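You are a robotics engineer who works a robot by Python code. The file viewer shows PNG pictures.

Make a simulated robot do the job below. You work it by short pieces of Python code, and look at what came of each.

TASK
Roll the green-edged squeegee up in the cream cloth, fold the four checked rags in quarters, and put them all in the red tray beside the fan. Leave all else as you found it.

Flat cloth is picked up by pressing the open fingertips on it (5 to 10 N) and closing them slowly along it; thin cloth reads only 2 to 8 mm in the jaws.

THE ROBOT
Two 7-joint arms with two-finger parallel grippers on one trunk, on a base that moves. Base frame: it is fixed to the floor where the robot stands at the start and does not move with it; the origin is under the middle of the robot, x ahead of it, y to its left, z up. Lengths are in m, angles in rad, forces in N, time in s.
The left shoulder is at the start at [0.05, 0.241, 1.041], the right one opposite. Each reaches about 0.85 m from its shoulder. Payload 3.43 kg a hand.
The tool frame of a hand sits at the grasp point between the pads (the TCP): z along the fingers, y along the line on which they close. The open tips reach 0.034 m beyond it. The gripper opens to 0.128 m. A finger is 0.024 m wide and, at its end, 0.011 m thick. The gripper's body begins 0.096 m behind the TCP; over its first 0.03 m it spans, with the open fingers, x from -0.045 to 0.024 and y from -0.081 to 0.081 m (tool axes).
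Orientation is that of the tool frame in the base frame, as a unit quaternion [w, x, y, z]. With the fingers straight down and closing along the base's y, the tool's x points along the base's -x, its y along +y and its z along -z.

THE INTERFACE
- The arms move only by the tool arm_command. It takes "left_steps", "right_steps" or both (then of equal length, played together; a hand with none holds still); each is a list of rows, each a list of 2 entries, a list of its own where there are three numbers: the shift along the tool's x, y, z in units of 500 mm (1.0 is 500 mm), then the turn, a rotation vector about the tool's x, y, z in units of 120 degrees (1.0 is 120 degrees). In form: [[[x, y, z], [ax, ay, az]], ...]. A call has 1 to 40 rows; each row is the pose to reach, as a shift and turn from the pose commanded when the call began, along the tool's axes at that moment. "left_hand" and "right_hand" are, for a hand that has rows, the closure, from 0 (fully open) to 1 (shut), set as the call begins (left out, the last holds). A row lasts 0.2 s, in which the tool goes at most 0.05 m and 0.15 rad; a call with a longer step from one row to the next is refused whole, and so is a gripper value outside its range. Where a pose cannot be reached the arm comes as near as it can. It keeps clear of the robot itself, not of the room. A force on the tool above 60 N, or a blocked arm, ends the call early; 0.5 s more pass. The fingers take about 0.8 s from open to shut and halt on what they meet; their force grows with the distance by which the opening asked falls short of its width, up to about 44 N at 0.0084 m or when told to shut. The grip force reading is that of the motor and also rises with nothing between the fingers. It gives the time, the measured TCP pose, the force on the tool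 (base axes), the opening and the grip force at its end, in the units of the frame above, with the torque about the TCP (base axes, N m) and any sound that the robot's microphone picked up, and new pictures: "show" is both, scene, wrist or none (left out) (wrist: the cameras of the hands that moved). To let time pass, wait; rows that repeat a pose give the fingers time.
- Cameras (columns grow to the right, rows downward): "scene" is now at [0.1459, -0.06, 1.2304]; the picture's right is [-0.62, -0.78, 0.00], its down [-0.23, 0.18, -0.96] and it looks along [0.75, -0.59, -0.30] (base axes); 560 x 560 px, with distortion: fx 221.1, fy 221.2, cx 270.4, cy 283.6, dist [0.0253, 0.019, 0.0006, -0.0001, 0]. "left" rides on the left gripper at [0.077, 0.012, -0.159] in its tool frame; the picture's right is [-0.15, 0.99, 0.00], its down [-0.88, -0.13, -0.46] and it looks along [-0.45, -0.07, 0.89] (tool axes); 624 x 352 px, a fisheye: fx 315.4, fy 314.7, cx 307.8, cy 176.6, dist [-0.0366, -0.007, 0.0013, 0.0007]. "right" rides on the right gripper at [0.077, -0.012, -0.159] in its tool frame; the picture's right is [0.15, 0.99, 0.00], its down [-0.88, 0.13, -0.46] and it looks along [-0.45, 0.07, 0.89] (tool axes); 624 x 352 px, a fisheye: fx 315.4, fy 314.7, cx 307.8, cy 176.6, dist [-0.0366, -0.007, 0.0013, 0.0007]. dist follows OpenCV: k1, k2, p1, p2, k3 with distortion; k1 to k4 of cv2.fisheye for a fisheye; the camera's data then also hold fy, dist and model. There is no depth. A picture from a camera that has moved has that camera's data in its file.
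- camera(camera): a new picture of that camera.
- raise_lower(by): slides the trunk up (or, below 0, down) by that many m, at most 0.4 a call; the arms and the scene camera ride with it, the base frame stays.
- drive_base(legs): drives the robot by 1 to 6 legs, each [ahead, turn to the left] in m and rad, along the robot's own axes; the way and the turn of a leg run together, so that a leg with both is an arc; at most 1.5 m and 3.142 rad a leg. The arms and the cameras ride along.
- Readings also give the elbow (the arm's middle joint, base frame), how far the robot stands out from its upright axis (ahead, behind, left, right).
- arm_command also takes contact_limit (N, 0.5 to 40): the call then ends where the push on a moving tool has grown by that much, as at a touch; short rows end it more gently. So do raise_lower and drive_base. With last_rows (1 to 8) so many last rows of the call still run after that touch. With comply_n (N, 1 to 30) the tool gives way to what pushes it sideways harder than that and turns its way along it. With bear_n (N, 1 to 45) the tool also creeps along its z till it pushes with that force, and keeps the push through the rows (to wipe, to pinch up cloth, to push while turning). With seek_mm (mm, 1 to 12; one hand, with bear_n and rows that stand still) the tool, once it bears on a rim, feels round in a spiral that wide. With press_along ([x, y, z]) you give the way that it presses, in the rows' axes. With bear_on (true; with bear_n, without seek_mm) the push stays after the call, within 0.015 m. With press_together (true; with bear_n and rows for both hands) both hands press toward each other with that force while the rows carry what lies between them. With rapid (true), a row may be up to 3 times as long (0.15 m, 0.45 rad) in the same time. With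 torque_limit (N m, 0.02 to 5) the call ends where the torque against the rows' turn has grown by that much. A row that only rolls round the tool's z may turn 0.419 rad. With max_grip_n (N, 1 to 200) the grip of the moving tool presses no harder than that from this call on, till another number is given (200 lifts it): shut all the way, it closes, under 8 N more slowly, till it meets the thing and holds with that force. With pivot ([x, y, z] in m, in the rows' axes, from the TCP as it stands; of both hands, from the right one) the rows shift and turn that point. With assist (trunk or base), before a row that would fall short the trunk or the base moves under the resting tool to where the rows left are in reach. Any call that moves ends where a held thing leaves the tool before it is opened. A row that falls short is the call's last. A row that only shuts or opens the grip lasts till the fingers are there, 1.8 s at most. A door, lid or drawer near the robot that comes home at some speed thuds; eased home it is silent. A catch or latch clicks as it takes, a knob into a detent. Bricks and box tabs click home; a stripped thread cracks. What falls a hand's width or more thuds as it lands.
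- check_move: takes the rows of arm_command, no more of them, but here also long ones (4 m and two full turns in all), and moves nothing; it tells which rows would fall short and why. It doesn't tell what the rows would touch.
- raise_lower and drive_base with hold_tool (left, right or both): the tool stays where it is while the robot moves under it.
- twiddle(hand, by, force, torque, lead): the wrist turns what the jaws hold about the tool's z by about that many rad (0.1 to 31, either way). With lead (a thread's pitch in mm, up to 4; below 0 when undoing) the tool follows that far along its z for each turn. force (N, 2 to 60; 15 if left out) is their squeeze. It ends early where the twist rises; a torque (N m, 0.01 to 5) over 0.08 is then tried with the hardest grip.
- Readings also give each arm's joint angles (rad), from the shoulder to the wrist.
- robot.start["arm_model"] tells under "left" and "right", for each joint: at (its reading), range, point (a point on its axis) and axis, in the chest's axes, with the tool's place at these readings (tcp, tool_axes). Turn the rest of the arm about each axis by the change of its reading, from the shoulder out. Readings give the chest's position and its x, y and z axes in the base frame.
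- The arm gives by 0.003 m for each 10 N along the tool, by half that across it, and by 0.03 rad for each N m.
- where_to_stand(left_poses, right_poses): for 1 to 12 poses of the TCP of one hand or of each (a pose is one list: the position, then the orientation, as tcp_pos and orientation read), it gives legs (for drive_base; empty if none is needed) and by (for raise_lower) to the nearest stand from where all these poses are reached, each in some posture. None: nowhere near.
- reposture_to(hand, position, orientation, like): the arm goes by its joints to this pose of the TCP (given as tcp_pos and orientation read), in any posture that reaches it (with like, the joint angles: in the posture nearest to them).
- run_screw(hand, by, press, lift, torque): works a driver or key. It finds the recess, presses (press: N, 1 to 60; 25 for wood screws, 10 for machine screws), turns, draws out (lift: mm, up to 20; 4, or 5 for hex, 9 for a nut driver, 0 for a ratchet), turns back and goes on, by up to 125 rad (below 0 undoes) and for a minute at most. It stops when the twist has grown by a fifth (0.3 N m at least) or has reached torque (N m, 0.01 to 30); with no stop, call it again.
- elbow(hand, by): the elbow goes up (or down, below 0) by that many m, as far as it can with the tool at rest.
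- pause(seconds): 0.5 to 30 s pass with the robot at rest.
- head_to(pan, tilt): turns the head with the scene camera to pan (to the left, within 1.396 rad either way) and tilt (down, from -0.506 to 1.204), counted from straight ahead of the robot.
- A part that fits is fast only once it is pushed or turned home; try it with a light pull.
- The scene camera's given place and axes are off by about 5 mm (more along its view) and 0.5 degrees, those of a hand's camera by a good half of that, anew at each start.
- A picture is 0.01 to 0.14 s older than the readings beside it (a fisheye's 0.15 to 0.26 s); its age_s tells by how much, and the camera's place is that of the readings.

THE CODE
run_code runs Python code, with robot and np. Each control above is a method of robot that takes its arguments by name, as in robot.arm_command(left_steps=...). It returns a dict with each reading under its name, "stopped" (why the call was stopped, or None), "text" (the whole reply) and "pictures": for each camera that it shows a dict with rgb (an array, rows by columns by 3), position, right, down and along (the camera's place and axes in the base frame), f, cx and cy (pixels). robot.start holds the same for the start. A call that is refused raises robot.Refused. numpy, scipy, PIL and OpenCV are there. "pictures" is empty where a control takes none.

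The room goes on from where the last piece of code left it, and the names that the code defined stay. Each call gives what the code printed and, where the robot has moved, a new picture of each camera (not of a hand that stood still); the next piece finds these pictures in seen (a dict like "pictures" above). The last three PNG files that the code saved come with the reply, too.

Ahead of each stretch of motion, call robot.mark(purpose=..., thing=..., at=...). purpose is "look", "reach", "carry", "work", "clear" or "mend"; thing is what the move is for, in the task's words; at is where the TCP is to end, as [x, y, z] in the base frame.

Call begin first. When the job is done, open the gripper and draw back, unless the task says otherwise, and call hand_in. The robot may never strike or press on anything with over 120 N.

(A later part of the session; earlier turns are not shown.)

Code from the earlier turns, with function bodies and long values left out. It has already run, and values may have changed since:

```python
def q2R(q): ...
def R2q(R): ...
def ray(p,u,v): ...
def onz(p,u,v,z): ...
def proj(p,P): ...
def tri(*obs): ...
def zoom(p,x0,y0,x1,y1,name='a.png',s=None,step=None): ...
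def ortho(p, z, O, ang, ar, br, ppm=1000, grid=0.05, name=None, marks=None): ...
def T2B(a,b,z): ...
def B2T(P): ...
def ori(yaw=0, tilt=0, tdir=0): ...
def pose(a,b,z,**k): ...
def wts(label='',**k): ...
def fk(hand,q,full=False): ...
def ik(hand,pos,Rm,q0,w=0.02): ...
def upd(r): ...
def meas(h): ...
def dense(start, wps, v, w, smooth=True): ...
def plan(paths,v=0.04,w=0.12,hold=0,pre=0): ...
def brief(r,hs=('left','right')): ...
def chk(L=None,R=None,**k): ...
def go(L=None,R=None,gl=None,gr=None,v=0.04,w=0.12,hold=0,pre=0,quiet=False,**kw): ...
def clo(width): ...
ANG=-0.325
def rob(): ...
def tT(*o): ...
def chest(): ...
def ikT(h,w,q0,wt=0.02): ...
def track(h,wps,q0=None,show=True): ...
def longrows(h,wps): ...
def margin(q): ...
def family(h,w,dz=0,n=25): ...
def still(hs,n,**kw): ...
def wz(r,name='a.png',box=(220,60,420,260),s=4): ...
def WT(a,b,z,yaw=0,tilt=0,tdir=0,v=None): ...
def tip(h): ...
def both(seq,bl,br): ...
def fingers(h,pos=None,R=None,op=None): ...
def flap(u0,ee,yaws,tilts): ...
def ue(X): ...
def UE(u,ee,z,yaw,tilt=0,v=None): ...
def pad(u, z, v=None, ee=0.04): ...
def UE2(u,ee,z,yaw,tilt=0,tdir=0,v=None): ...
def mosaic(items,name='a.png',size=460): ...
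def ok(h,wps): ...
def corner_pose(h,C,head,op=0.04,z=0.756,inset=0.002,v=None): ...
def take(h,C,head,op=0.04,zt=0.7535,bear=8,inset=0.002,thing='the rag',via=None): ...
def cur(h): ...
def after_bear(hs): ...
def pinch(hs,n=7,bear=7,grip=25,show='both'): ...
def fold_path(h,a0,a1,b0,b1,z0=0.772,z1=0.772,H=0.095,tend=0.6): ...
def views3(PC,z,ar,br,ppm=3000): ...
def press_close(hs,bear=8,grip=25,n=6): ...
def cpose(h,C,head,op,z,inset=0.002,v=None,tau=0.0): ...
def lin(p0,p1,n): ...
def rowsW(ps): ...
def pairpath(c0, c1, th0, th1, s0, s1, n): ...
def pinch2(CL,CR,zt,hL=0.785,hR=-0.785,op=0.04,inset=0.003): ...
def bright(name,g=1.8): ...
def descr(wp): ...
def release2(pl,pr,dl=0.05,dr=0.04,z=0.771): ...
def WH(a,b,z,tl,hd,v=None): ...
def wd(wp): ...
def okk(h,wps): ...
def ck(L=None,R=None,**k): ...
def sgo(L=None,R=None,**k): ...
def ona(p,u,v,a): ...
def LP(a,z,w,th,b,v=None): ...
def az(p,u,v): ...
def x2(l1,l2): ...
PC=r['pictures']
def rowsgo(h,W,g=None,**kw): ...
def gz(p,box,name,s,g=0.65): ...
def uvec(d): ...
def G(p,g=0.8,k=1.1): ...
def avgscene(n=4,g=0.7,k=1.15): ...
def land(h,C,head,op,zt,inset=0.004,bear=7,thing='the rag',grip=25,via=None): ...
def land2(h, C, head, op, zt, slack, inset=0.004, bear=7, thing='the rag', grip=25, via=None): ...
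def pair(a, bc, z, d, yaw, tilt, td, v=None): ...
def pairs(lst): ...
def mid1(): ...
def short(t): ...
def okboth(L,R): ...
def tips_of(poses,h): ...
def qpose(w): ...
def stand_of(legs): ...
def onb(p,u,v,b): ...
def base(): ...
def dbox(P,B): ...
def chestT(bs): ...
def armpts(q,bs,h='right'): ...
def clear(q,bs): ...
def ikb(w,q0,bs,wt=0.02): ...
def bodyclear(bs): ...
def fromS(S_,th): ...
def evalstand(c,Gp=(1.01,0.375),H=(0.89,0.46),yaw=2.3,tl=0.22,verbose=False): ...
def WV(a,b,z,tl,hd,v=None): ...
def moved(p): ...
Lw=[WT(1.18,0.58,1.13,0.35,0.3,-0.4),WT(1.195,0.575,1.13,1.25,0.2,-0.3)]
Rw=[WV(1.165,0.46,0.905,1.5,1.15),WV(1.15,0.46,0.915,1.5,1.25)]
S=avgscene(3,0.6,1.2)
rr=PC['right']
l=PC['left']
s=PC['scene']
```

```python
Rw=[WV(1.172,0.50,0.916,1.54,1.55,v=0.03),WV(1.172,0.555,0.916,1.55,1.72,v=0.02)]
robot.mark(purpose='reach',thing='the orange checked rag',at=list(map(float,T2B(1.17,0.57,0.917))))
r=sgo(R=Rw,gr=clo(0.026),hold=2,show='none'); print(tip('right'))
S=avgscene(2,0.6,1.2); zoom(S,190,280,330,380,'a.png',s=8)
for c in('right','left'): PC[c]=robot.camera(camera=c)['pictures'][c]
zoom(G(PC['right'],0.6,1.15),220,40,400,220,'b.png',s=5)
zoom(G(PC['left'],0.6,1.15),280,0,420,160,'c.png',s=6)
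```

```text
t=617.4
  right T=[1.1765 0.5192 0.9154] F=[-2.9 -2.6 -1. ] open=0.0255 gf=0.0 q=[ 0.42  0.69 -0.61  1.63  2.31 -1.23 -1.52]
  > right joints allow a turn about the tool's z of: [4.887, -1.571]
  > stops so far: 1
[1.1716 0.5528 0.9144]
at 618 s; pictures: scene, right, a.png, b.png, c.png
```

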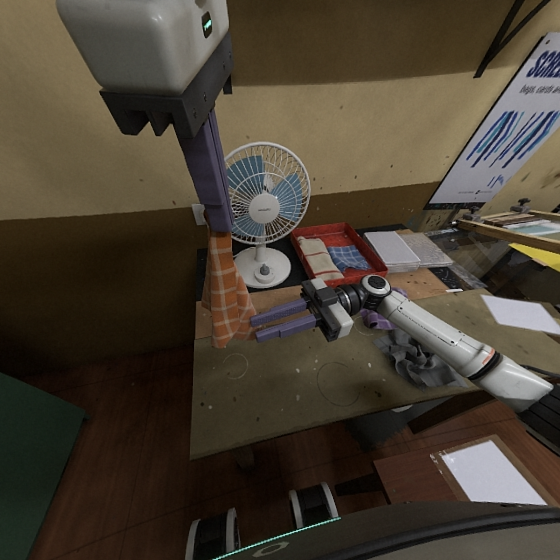

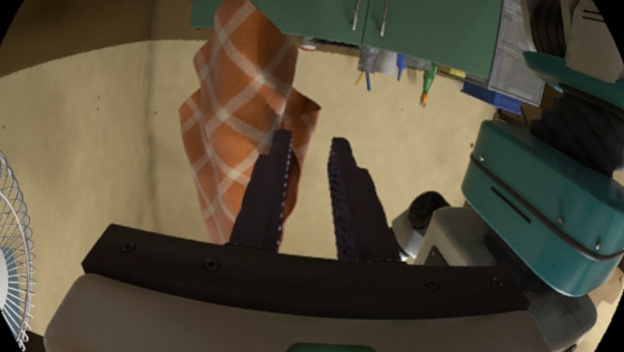

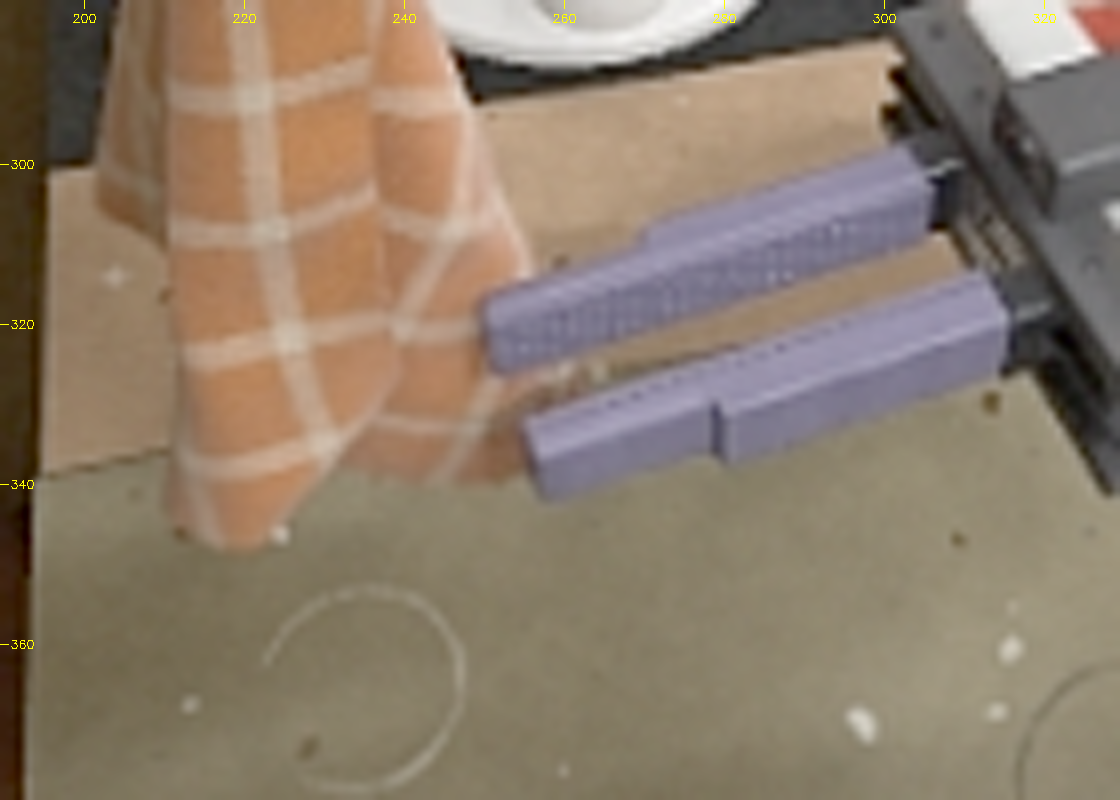

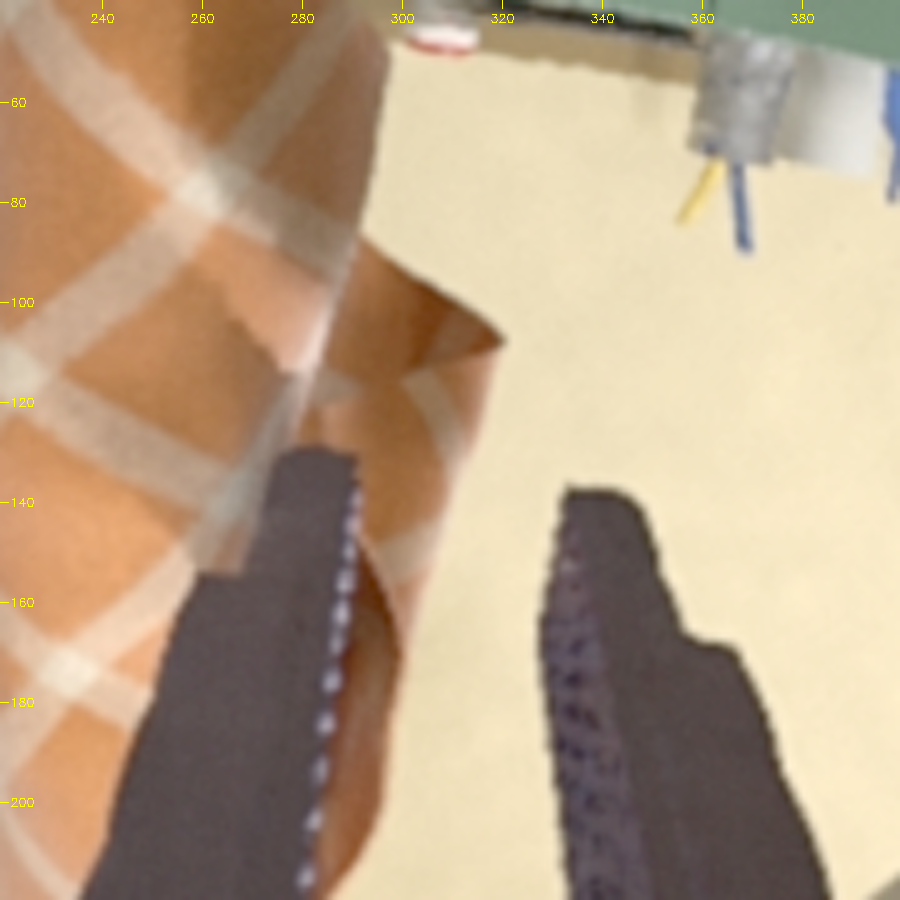

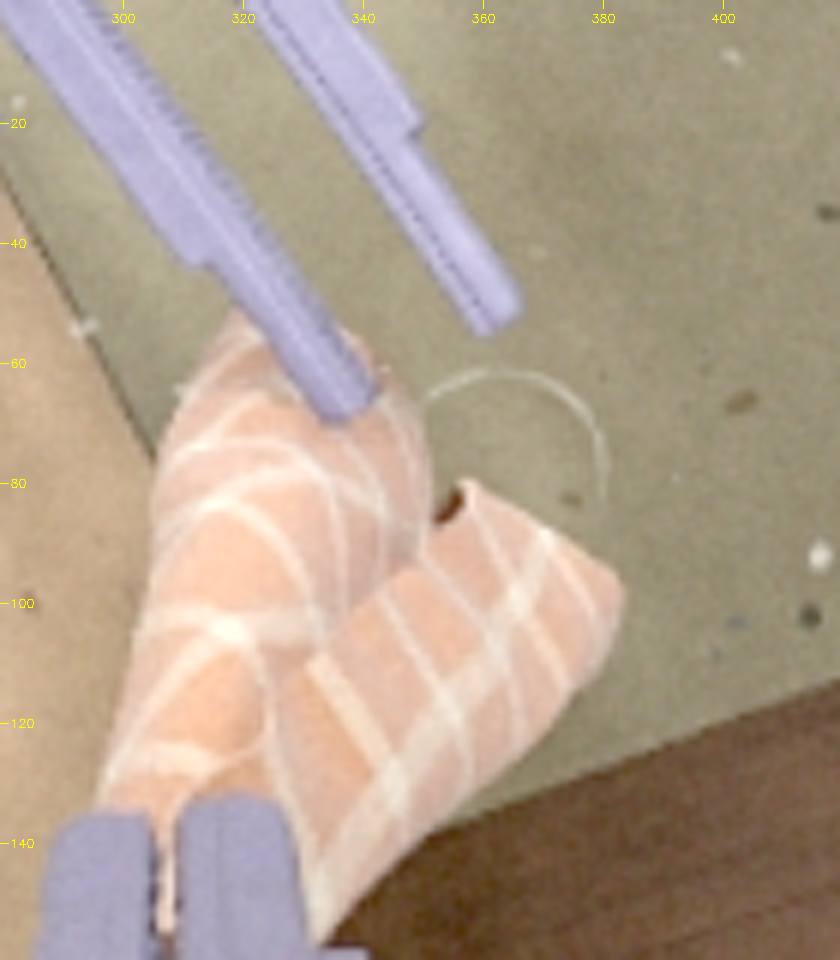

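```python
Rw=[WV(1.176,0.57,0.917,1.55,1.72,v=0.01),WV(1.176,0.592,0.917,1.55,1.72,v=0.01)]
r=sgo(R=Rw,gr=clo(0.034),hold=2,show='none'); print(tip('right'))
S=avgscene(2,0.6,1.2); zoom(S,190,280,330,380,'a.png',s=8)
for c in('right','left'): PC[c]=robot.camera(camera=c)['pictures'][c]
zoom(G(PC['right'],0.6,1.15),220,40,400,220,'b.png',s=5)
zoom(G(PC['left'],0.6,1.15),280,0,420,160,'c.png',s=6)
```

```text
t=619.7
  right T=[1.1807 0.5562 0.9161] F=[-3.  -2.3 -1.9] open=0.0337 gf=0.0 q=[ 0.45  0.61 -0.65  1.63  2.25 -1.17 -1.48]
  > right joints allow a turn about the tool's z of: [4.887, -1.571]
  > stops so far: 1
[1.1758 0.5899 0.9151]
at 621 s; pictures: scene, right, a.png, b.png, c.png
```

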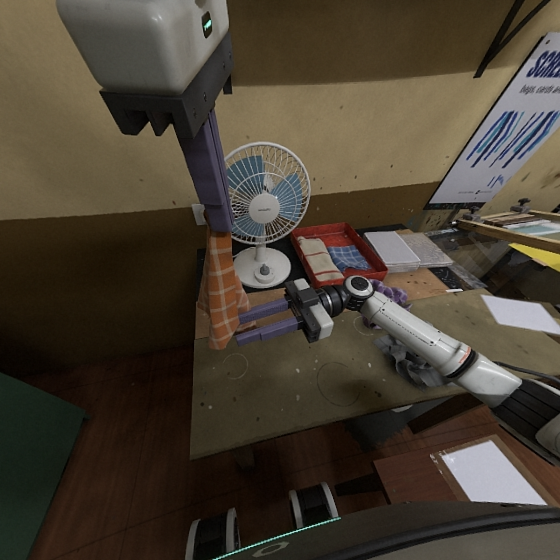

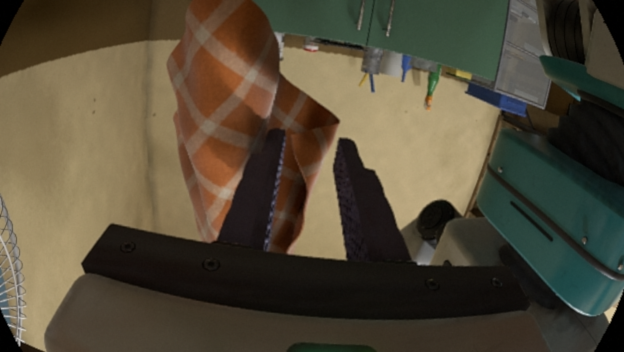

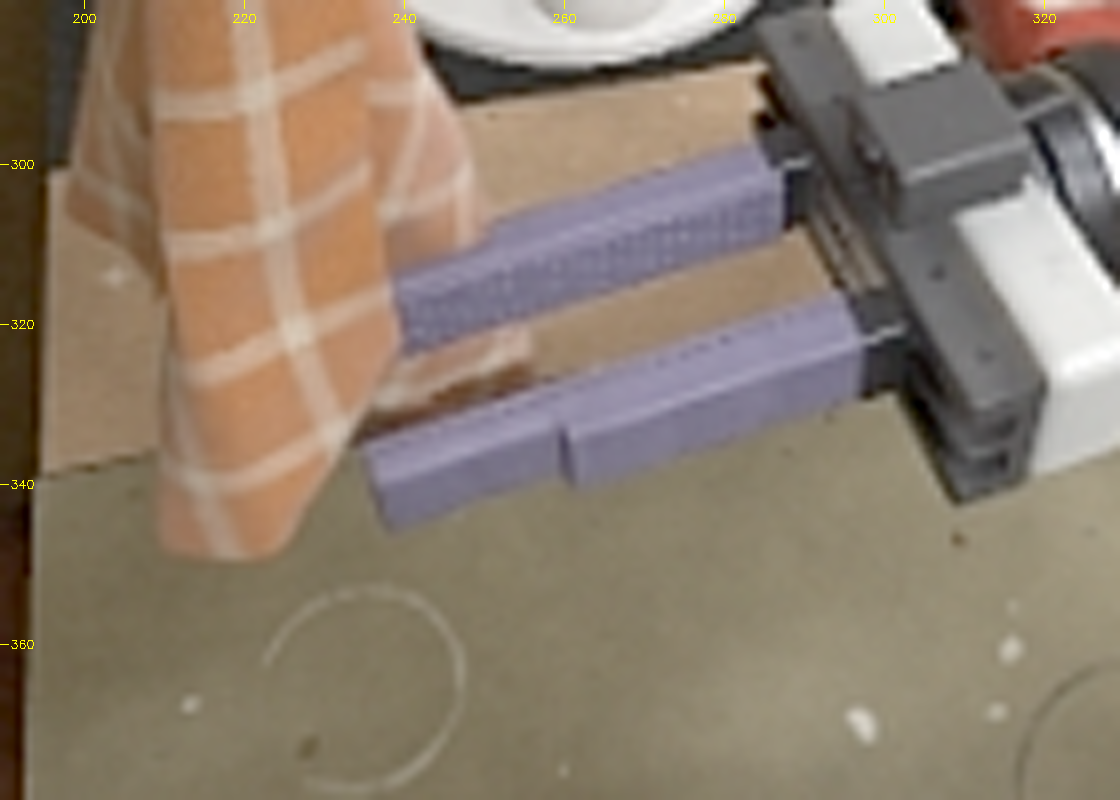

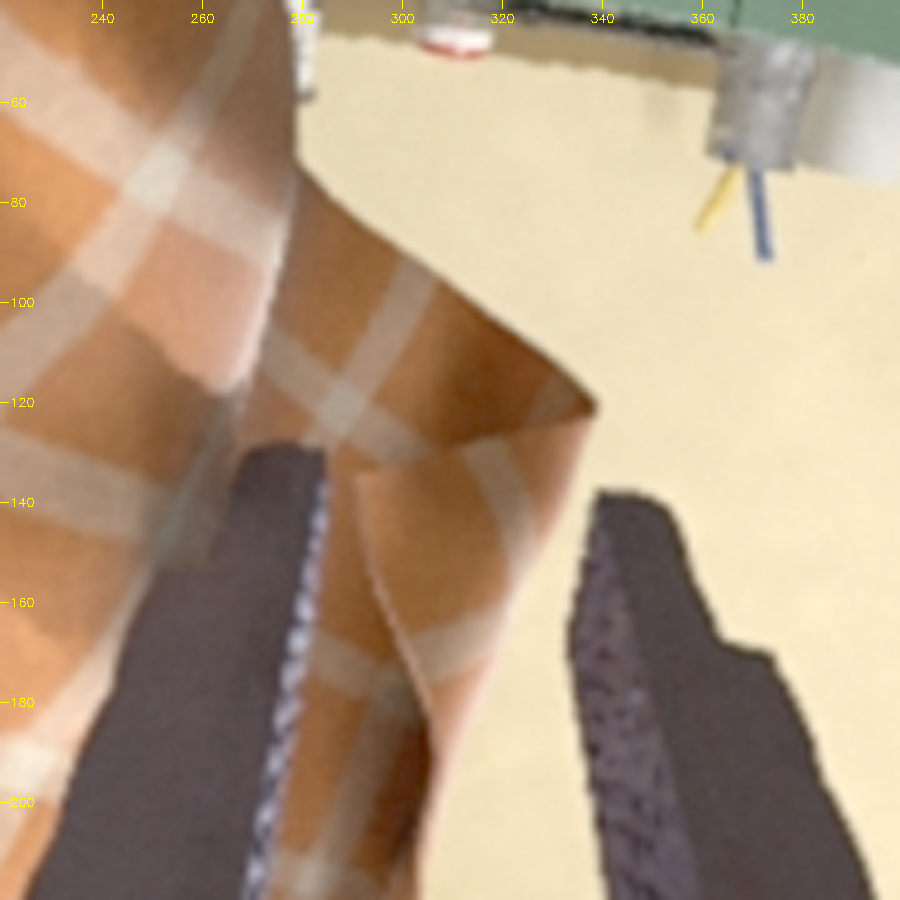

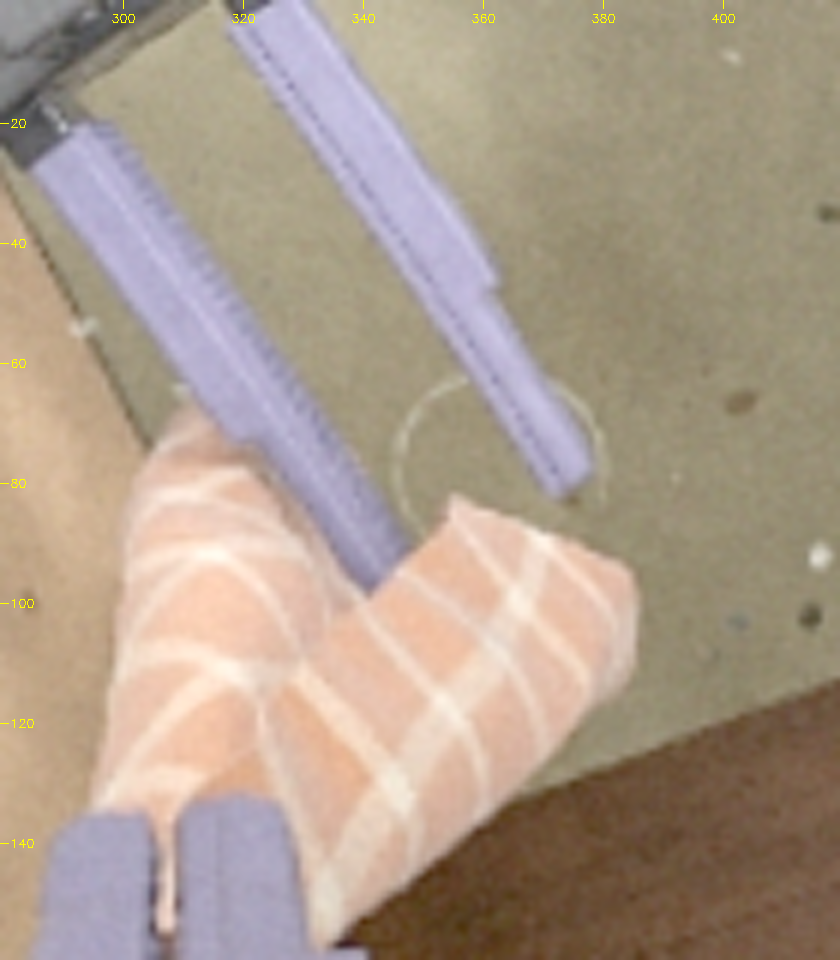

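```python
Rw=[WV(1.169,0.616,0.916,1.55,1.88,v=0.01)]
robot.mark(purpose='work',thing='the orange checked rag',at=list(map(float,T2B(1.18,0.585,0.917))))
r=sgo(R=Rw,hold=1,show='wrist'); print(tip('right')); p1=r['pictures']['right']
r=still(['right'],7,right_hand=1.0,max_grip_n=25)
S=avgscene(2,0.6,1.2); zoom(S,190,280,330,380,'a.png',s=8)
for c in('right','left'): PC[c]=robot.camera(camera=c)['pictures'][c]
wz({'left':G(p1,0.6),'right':G(PC['right'],0.6)},'b.png',(240,60,380,220),5)
zoom(G(PC['left'],0.6,1.15),280,0,420,160,'c.png',s=6)
```

```text
t=621.8
  right T=[1.1789 0.5814 0.915 ] F=[-2.5 -1.7 -2.8] open=0.0337 gf=0.0 q=[ 0.58  0.5  -0.74  1.46  2.26 -1.32 -1.51]
  > right joints allow a turn about the tool's z of: [4.887, -1.571]
  > stops so far: 1
[1.1685 0.6137 0.9141]
t=625.5
  right T=[1.1791 0.5812 0.915 ] F=[-2.5 -1.7 -2.8] open=0.0020 gf=26.6 q=[ 0.58  0.5  -0.74  1.47  2.26 -1.32 -1.51]
  > right joints allow a turn about the tool's z of: [4.887, -1.571]
  > stops so far: 1
at 626 s; pictures: scene, right, a.png, b.png, c.png
```

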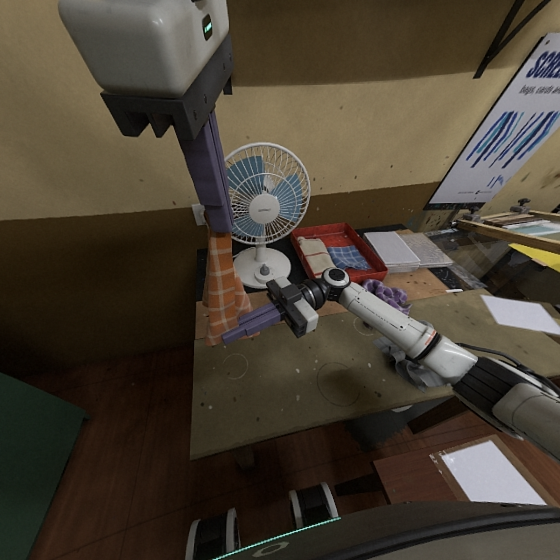

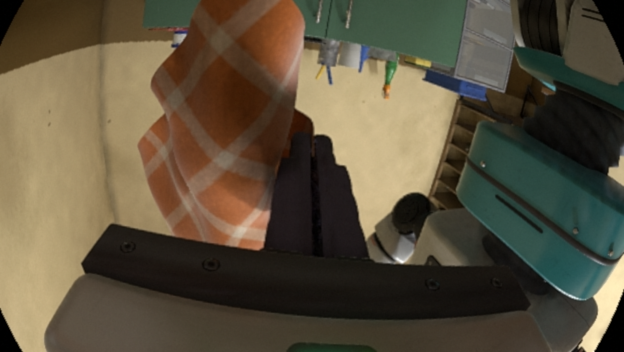

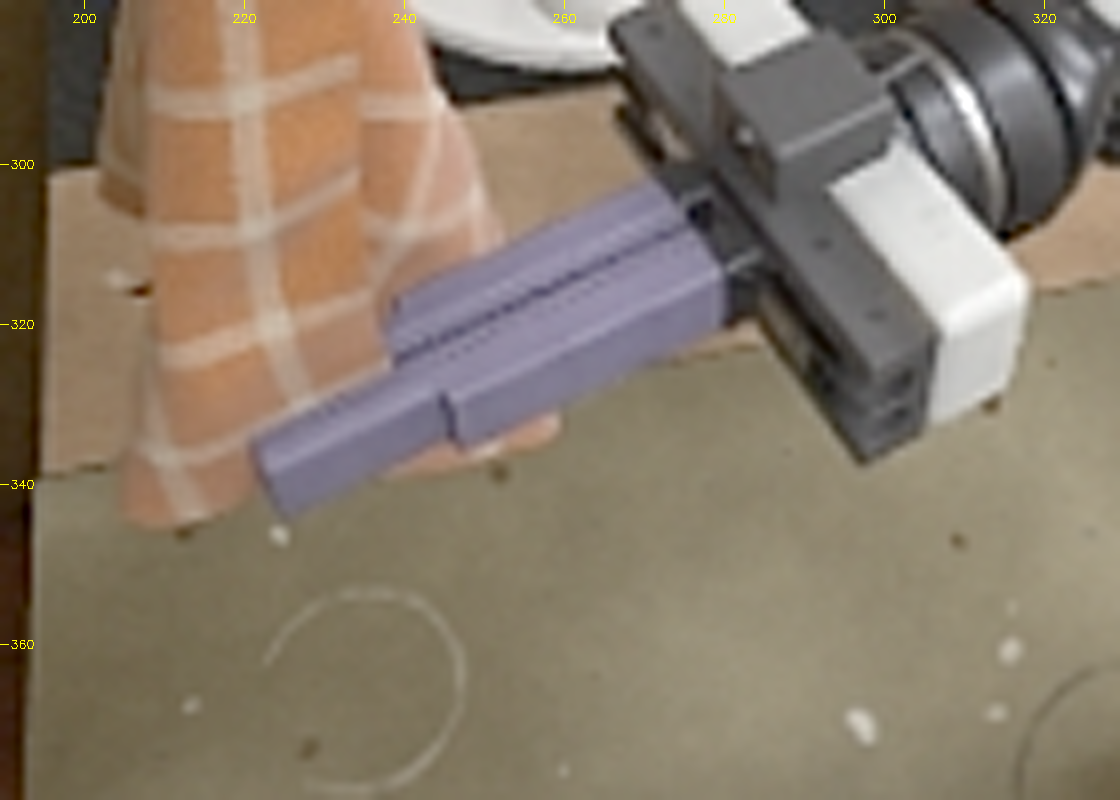

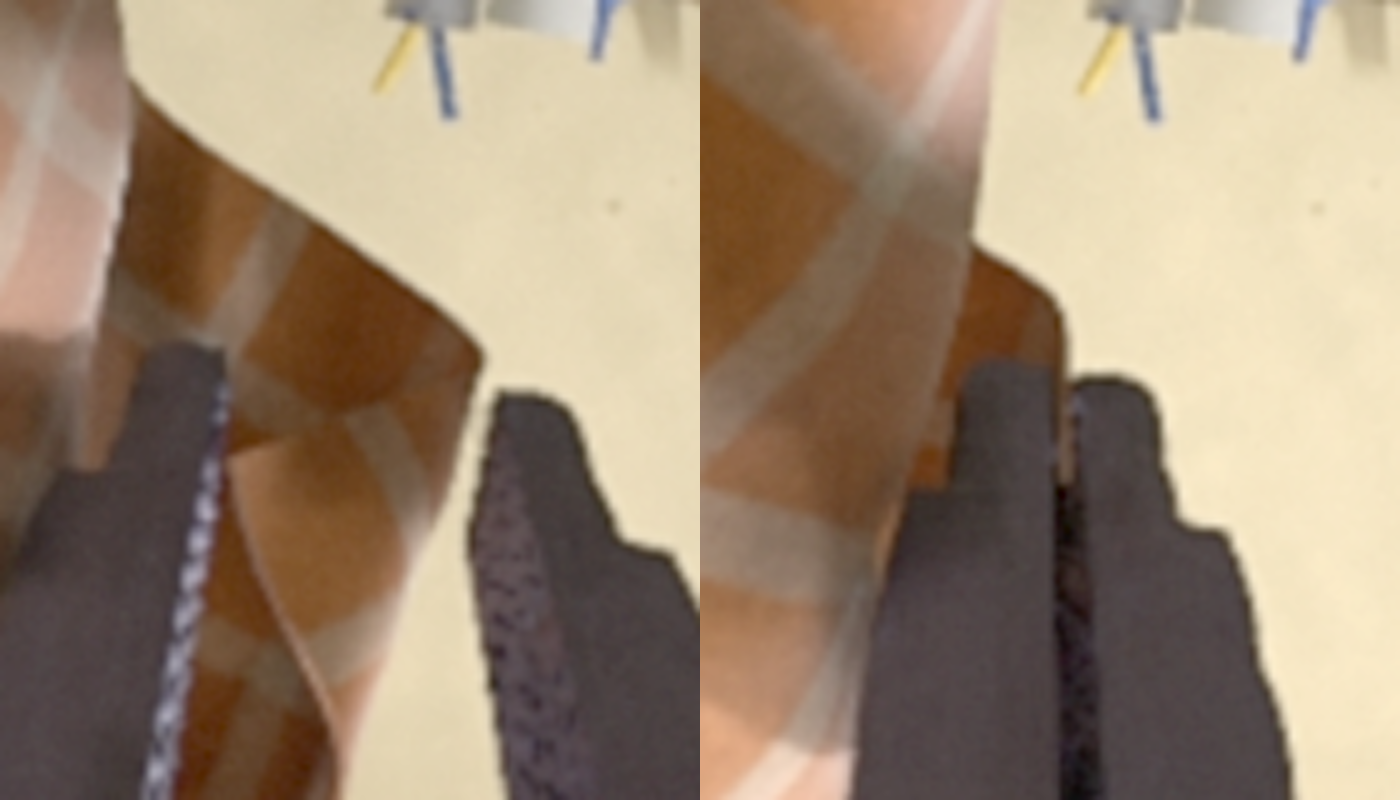

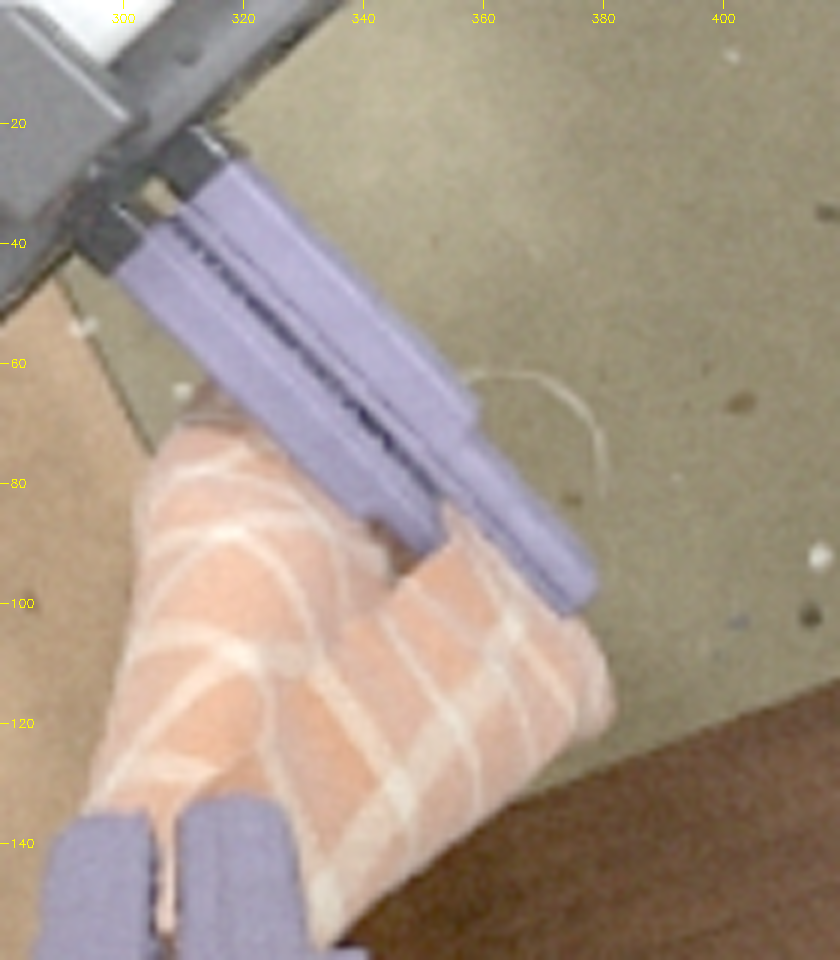

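```python
LA=[WT(1.18,0.60,1.115,1.45,0.4,-1.3),WT(1.14,0.63,1.06,1.55,0.75,-1.6),WT(1.07,0.636,1.025,1.3,0.9,-1.85),WT(0.995,0.636,1.018,1.1,0.9,-2.1)]
RA=[WV(1.17,0.52,0.93,1.2,1.7),WV(1.14,0.44,0.975,0.7,1.6),WT(1.07,0.412,1.005,1.571,0.4,2.2),WT(0.995,0.409,1.0,1.571,0.45,2.6)]
LB=[WT(1.0,0.636,0.955,1.1,0.9,-2.1),WT(1.04,0.636,0.875,1.35,0.88,-2.0),WT(1.12,0.636,0.82,1.6,0.82,-1.85),WT(1.22,0.636,0.80,1.75,0.8,-1.7),WT(1.315,0.636,0.795,1.8,0.8,-1.6)]
RB=[WT(1.0,0.409,0.937,1.571,0.45,2.6),WT(1.035,0.409,0.86,1.571,0.45,2.7),WT(1.11,0.409,0.81,1.571,0.42,2.7),WT(1.205,0.409,0.793,1.571,0.33,2.6),WT(1.297,0.409,0.788,1.571,0.2,2.0)]
print(okboth(LA+LB,RA+RB)); print(ck(LA,RA,v=0.035))
rows,poses=plan({'left':LA,'right':RA},0.035)
print(np.round(np.linalg.norm(tips_of(poses,'left')-tips_of(poses,'right'),axis=1),3))
```

```text
every row is in reach
every row is in reach
[0.212 0.202 0.199 0.202 0.193 0.19  0.193 0.202 0.209 0.211 0.216 0.222 0.226 0.227 0.228]
at 626 s; pictures: scene
```

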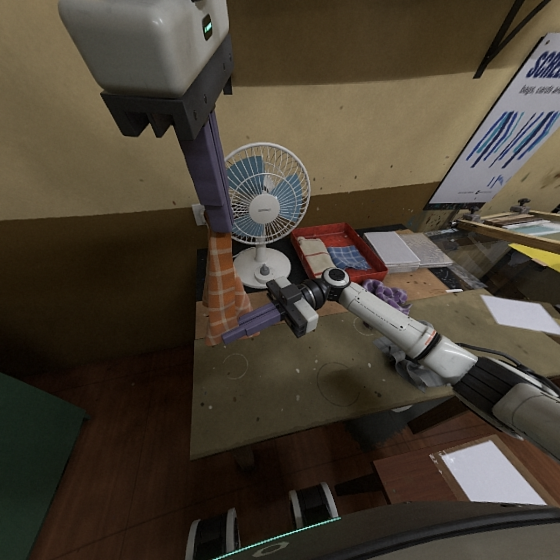

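```python
robot.mark(purpose='work',thing='the orange checked rag',at=list(map(float,T2B(1.08,0.40,1.035))))
r=sgo(LA[:3],RA[:3],v=0.03,w=0.1,hold=3,show='both'); PC.update(r['pictures'])
S=avgscene(2,0.6,1.2); zoom(S,130,280,430,500,'a.png',s=4)
```

```text
t=629.2
  left T=[1.0767 0.6587 1.0472] F=[ -0.7 -11.    1. ] open=0.0020 gf=27.1 q=[ 2.11  1.1  -2.01  2.25  2.57 -0.87  2.06]
  right T=[1.0775 0.4026 1.0355] F=[ 3.9  9.9 -3.5] open=0.0020 gf=26.1 q=[ 1.29  0.97 -0.84  2.16  2.07 -1.84 -0.27]
  > left joints allow a turn about the tool's z of: [5.411, -1.222]
  > right joints allow a turn about the tool's z of: [3.491, -2.793]
  > stops so far: 1
at 631 s; pictures: scene, right, left, a.png
```

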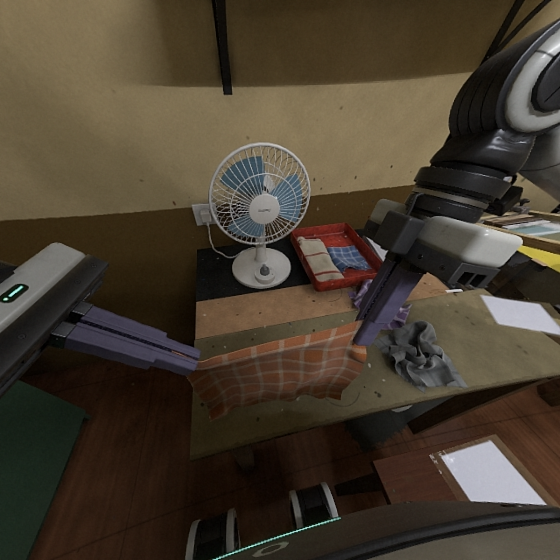

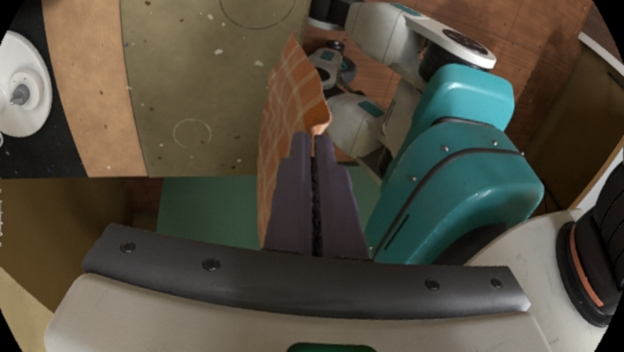

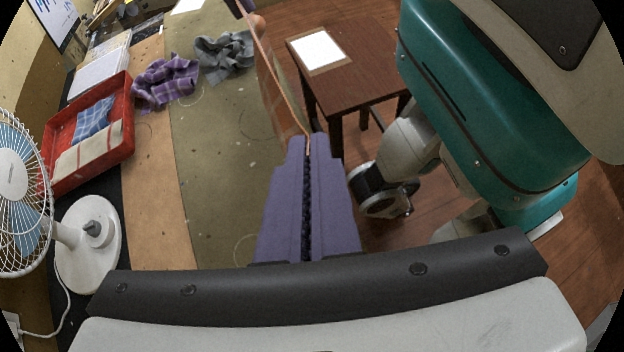

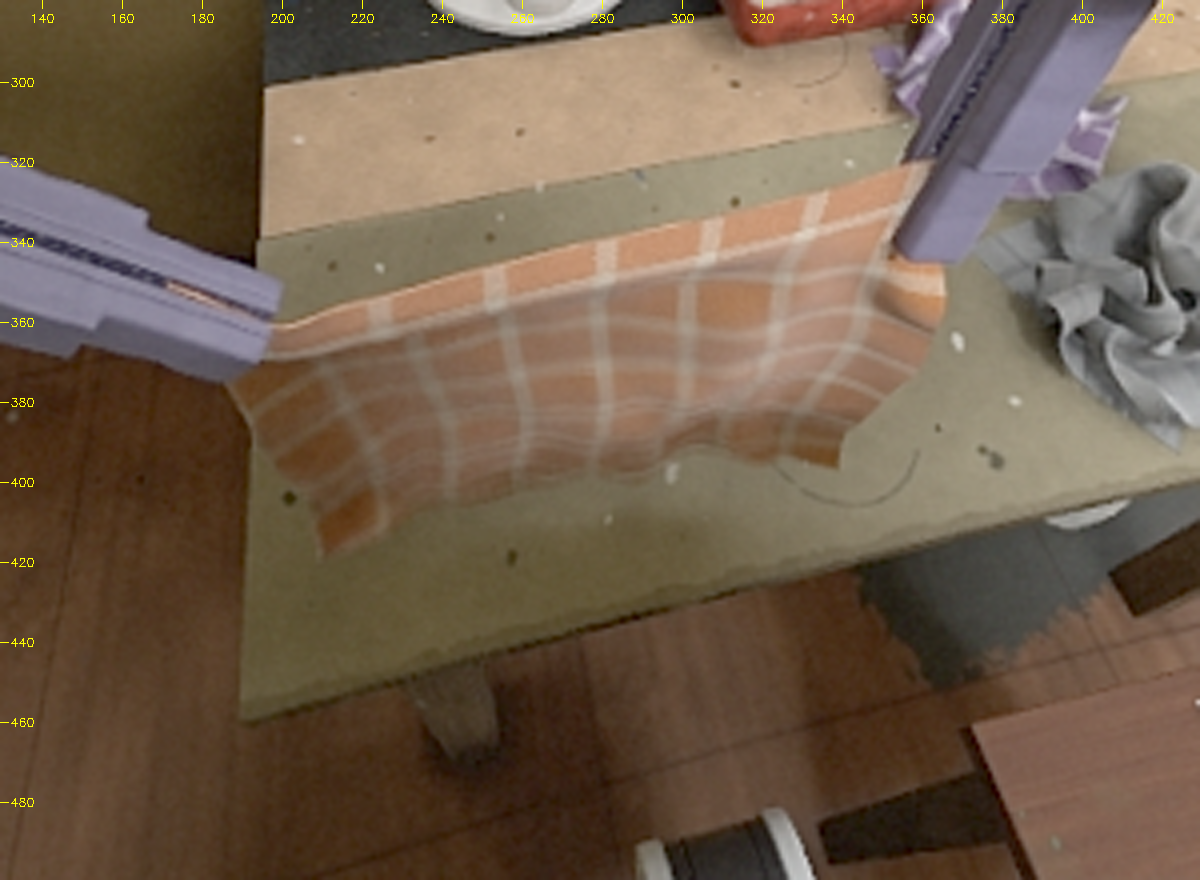

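```python
bR=0.421
L_=[WT(1.066,0.636,1.025,1.3,0.9,-1.85,v=0.01),WT(0.995,0.636,1.015,1.1,0.9,-2.1,v=0.025)]
R_=[WT(1.066,bR,1.005,1.571,0.4,2.2,v=0.01),WT(0.995,bR,0.998,1.571,0.45,2.6,v=0.025)]
r=sgo(L_,R_,hold=2)
RB=[WT(1.0,bR,0.937,1.571,0.45,2.6),WT(1.035,bR,0.86,1.571,0.45,2.7),WT(1.11,bR,0.81,1.571,0.42,2.7),WT(1.205,bR,0.793,1.571,0.33,2.6),WT(1.297,bR,0.788,1.571,0.2,2.0)]
robot.mark(purpose='work',thing='the orange checked rag',at=list(map(float,T2B(1.30,bR,0.82))))
r=sgo(LB,RB,v=0.032,hold=1,show='both'); PC.update(r['pictures'])
S=avgscene(3)
ortho(S,0.755,(0,0),ANG,(1.0,1.38),(0.34,0.72),2800,0.02,'a.png')
print(tip('left'),tip('right'))
```

```text
t=633.5
  left T=[1.0079 0.6583 1.0367] F=[ 1.3 -4.2 -0.2] open=0.0020 gf=26.6 q=[ 2.09  1.08 -2.    2.35  2.61 -0.95  1.98]
  right T=[1.0079 0.4118 1.0282] F=[ 0.8  1.7 -1.3] open=0.0020 gf=26.4 q=[ 1.36  0.96 -0.95  2.3   2.22 -1.82 -0.08]
  > left joints allow a turn about the tool's z of: [5.76, -1.222]
  > right joints allow a turn about the tool's z of: [3.316, -2.967]
  > stops so far: 1
t=637.7
  left T=[1.3147 0.6589 0.8191] F=[ 0.7 -1.6  1.5] open=0.0020 gf=27.1 q=[ 1.42  0.6  -1.87  1.25  2.45 -0.84  1.97]
  right T=[1.2995 0.4132 0.8219] F=[-1.   3.3 -2.1] open=0.0020 gf=26.7 q=[ 1.17  0.56 -1.22  1.34  1.4  -1.57 -0.86]
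  > left joints allow a turn about the tool's z of: [5.236, -1.222]
  > right joints allow a turn about the tool's z of: [3.84, -2.094]
  > stops so far: 1
[1.3139 0.6344 0.7955] [1.2965 0.4189 0.7885]
at 638 s; pictures: scene, right, left, a.png
```

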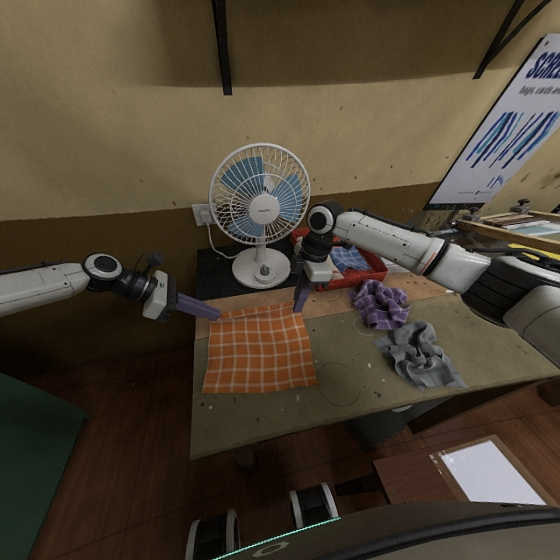

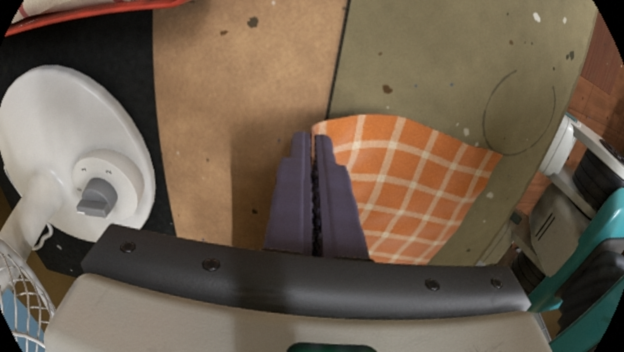

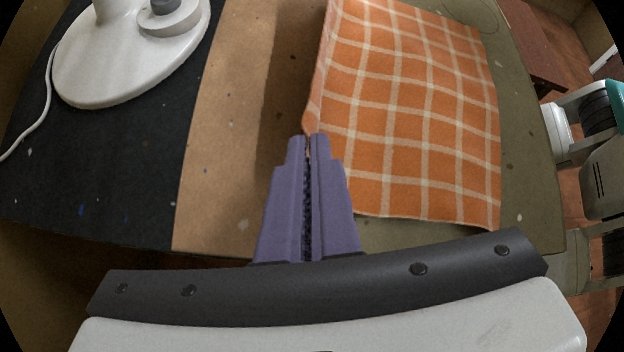

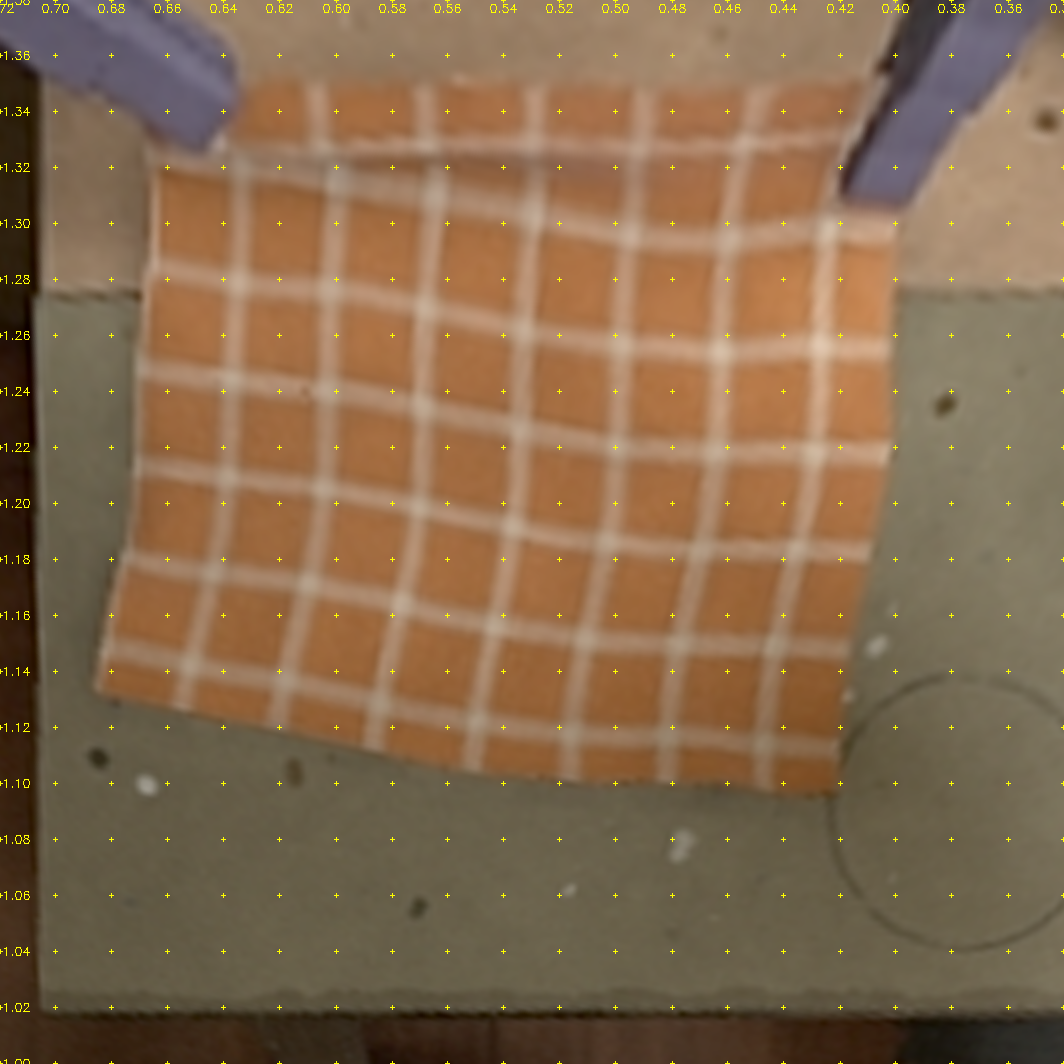

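```python
Lw=[WT(1.30,0.636,0.825,1.65,0.8,-1.62),WT(1.262,0.639,0.838,1.43,0.8,-1.68),WT(1.21,0.644,0.83,1.05,0.8,-1.7),WT(1.17,0.649,0.808,0.7,0.8,-1.7),WT(1.15,0.651,0.79,0.45,0.8,-1.7)]
Rw=[WT(1.272,0.422,0.811,1.52,0.15,1.7),WT(1.232,0.425,0.822,1.43,0.15,1.0),WT(1.192,0.43,0.816,1.43,0.3,0.3),WT(1.162,0.434,0.80,1.43,0.42,0.05),WT(1.148,0.436,0.787,1.43,0.5,0.0)]
print(ck(Lw,Rw,v=0.025))
rows,poses=plan({'left':Lw,'right':Rw},0.025)
print(np.round(np.linalg.norm(tips_of(poses,'left')-tips_of(poses,'right'),axis=1),3))
robot.mark(purpose='work',thing='the orange checked rag',at=list(map(float,T2B(1.13,0.436,0.80))))
r=sgo(Lw,Rw,v=0.025,hold=1,show='both'); PC.update(r['pictures'])
S=avgscene(3)
ortho(S,0.755,(0,0),ANG,(1.04,1.32),(0.36,0.72),3000,0.02,'a.png')
print(tip('left'),tip('right'))
```

```text
every row is in reach
[0.216 0.216 0.216 0.217 0.216 0.216 0.215 0.215 0.215 0.215 0.215 0.215 0.215]
t=640.7
  left T=[1.1531 0.6756 0.8143] F=[ 1.3 -0.7  0.1] open=0.0020 gf=26.4 q=[ 1.3   0.98 -1.79  1.92  2.03 -0.69  0.99]
  right T=[1.1312 0.4325 0.8159] F=[ 0.3 -1.3  0.5] open=0.0020 gf=26.8 q=[ 0.93  0.81 -1.5   2.45  0.48 -1.65  0.12]
  > left joints allow a turn about the tool's z of: [4.014, -2.618]
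  > right joints allow a turn about the tool's z of: [4.014, -4.014]
  > stops so far: 1
[1.1501 0.6513 0.7906] [1.1475 0.4325 0.7861]
at 641 s; pictures: scene, right, left, a.png
```

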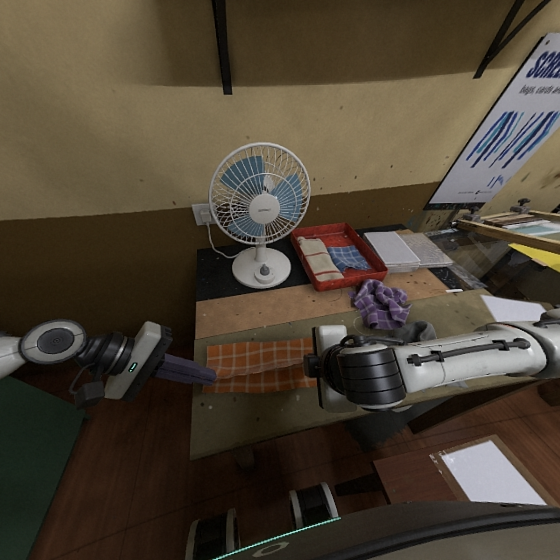

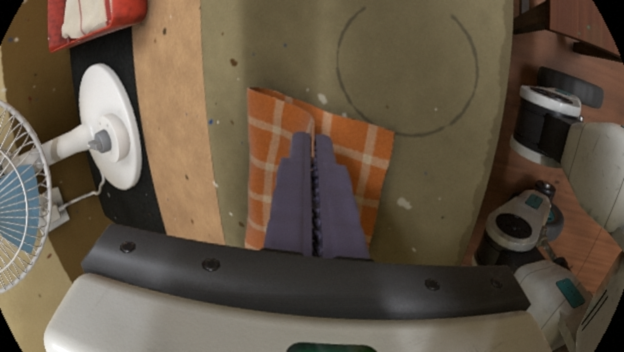

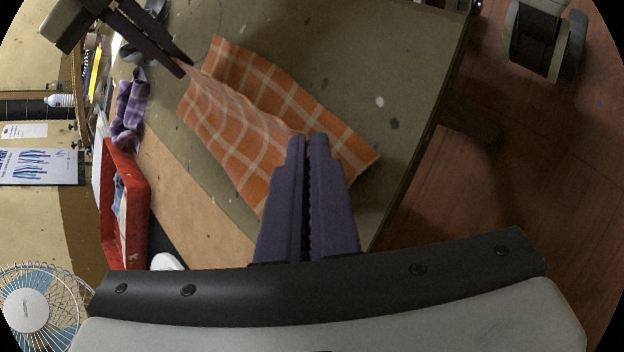

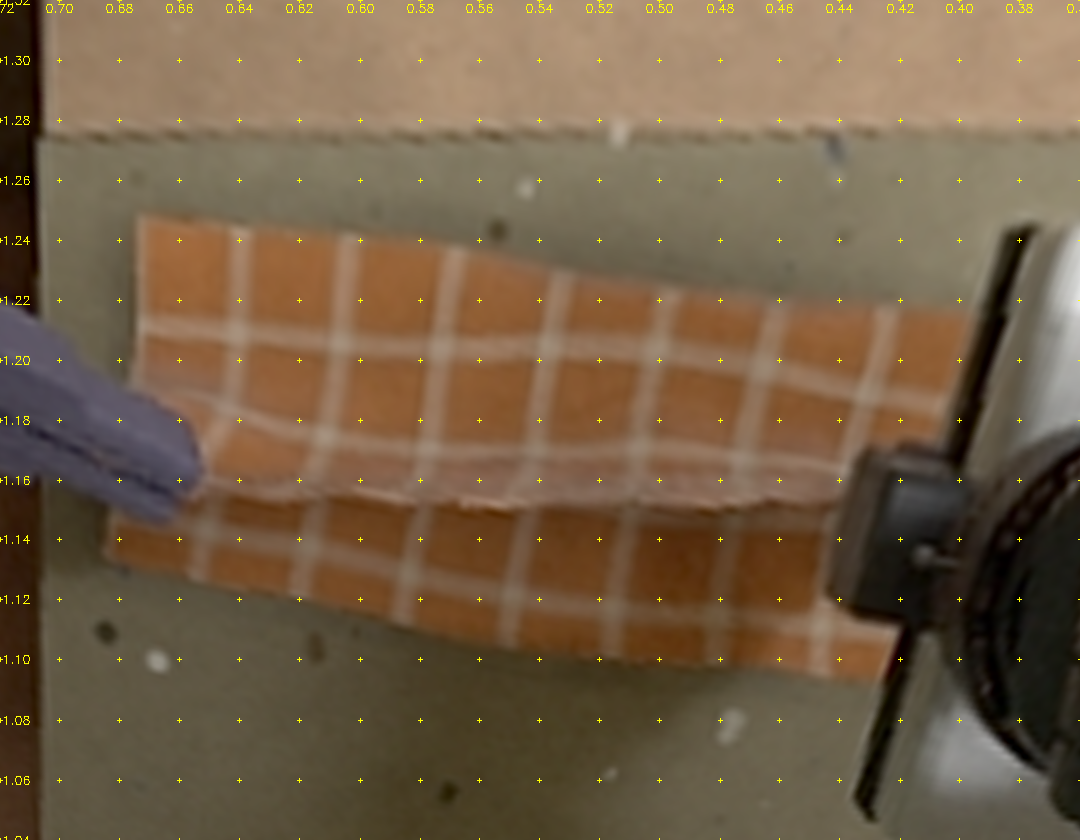

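```python
Lw=[WT(1.15,0.651,0.771,0.15,0.85,-1.7,v=0.01)]
Rw=[WT(1.145,0.439,0.768,1.43,0.55,0.0,v=0.01)]
Lo=[WT(1.153,0.675,0.772,0.15,0.85,-1.7,v=0.01),WT(1.156,0.70,0.776,0.15,0.85,-1.7,v=0.012),WT(1.16,0.75,0.83,0.0,0.7,-1.65,v=0.03)]
Ro_=[WT(1.122,0.441,0.768,1.43,0.42,0.0,v=0.01),WT(1.095,0.445,0.770,1.43,0.28,0.0,v=0.012),WT(1.09,0.46,0.82,1.1,0.1,0.0,v=0.03)]
print(okboth(Lw+Lo,Rw+Ro_))
r=sgo(Lw,Rw,quiet=True)
robot.mark(purpose='clear',thing='the orange checked rag',at=list(map(float,T2B(1.087,0.46,0.855))))
r=sgo(Lo,Ro_,gl=clo(0.012),gr=clo(0.014),max_grip_n=200,pre=3,hold=1,show='both'); PC.update(r['pictures'])
S=avgscene(3)
ortho(S,0.755,(0,0),ANG,(1.04,1.32),(0.36,0.72),3000,0.02,'a.png')
ortho(G(PC['right']),0.757,(0,0),ANG,(1.04,1.32),(0.36,0.72),3000,0.02,'b.png')
```

```text
every row is in reach
t=645.3
  left T=[1.1622 0.772  0.8564] F=[ 1.4 -1.3 -0.3] open=0.0121 gf=0.1 q=[ 1.32  1.22 -1.64  1.96  2.03 -0.95  0.48]
  right T=[1.0864 0.457  0.8532] F=[-1.1  1.3 -1.3] open=0.0141 gf=0.1 q=[ 1.08  0.68 -1.32  2.36  1.15 -1.79  0.47]
  > left joints allow a turn about the tool's z of: [3.491, -2.618]
  > right joints allow a turn about the tool's z of: [2.618, -3.665]
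  > stops so far: 1
at 645 s; pictures: scene, right, left, a.png, b.png
```

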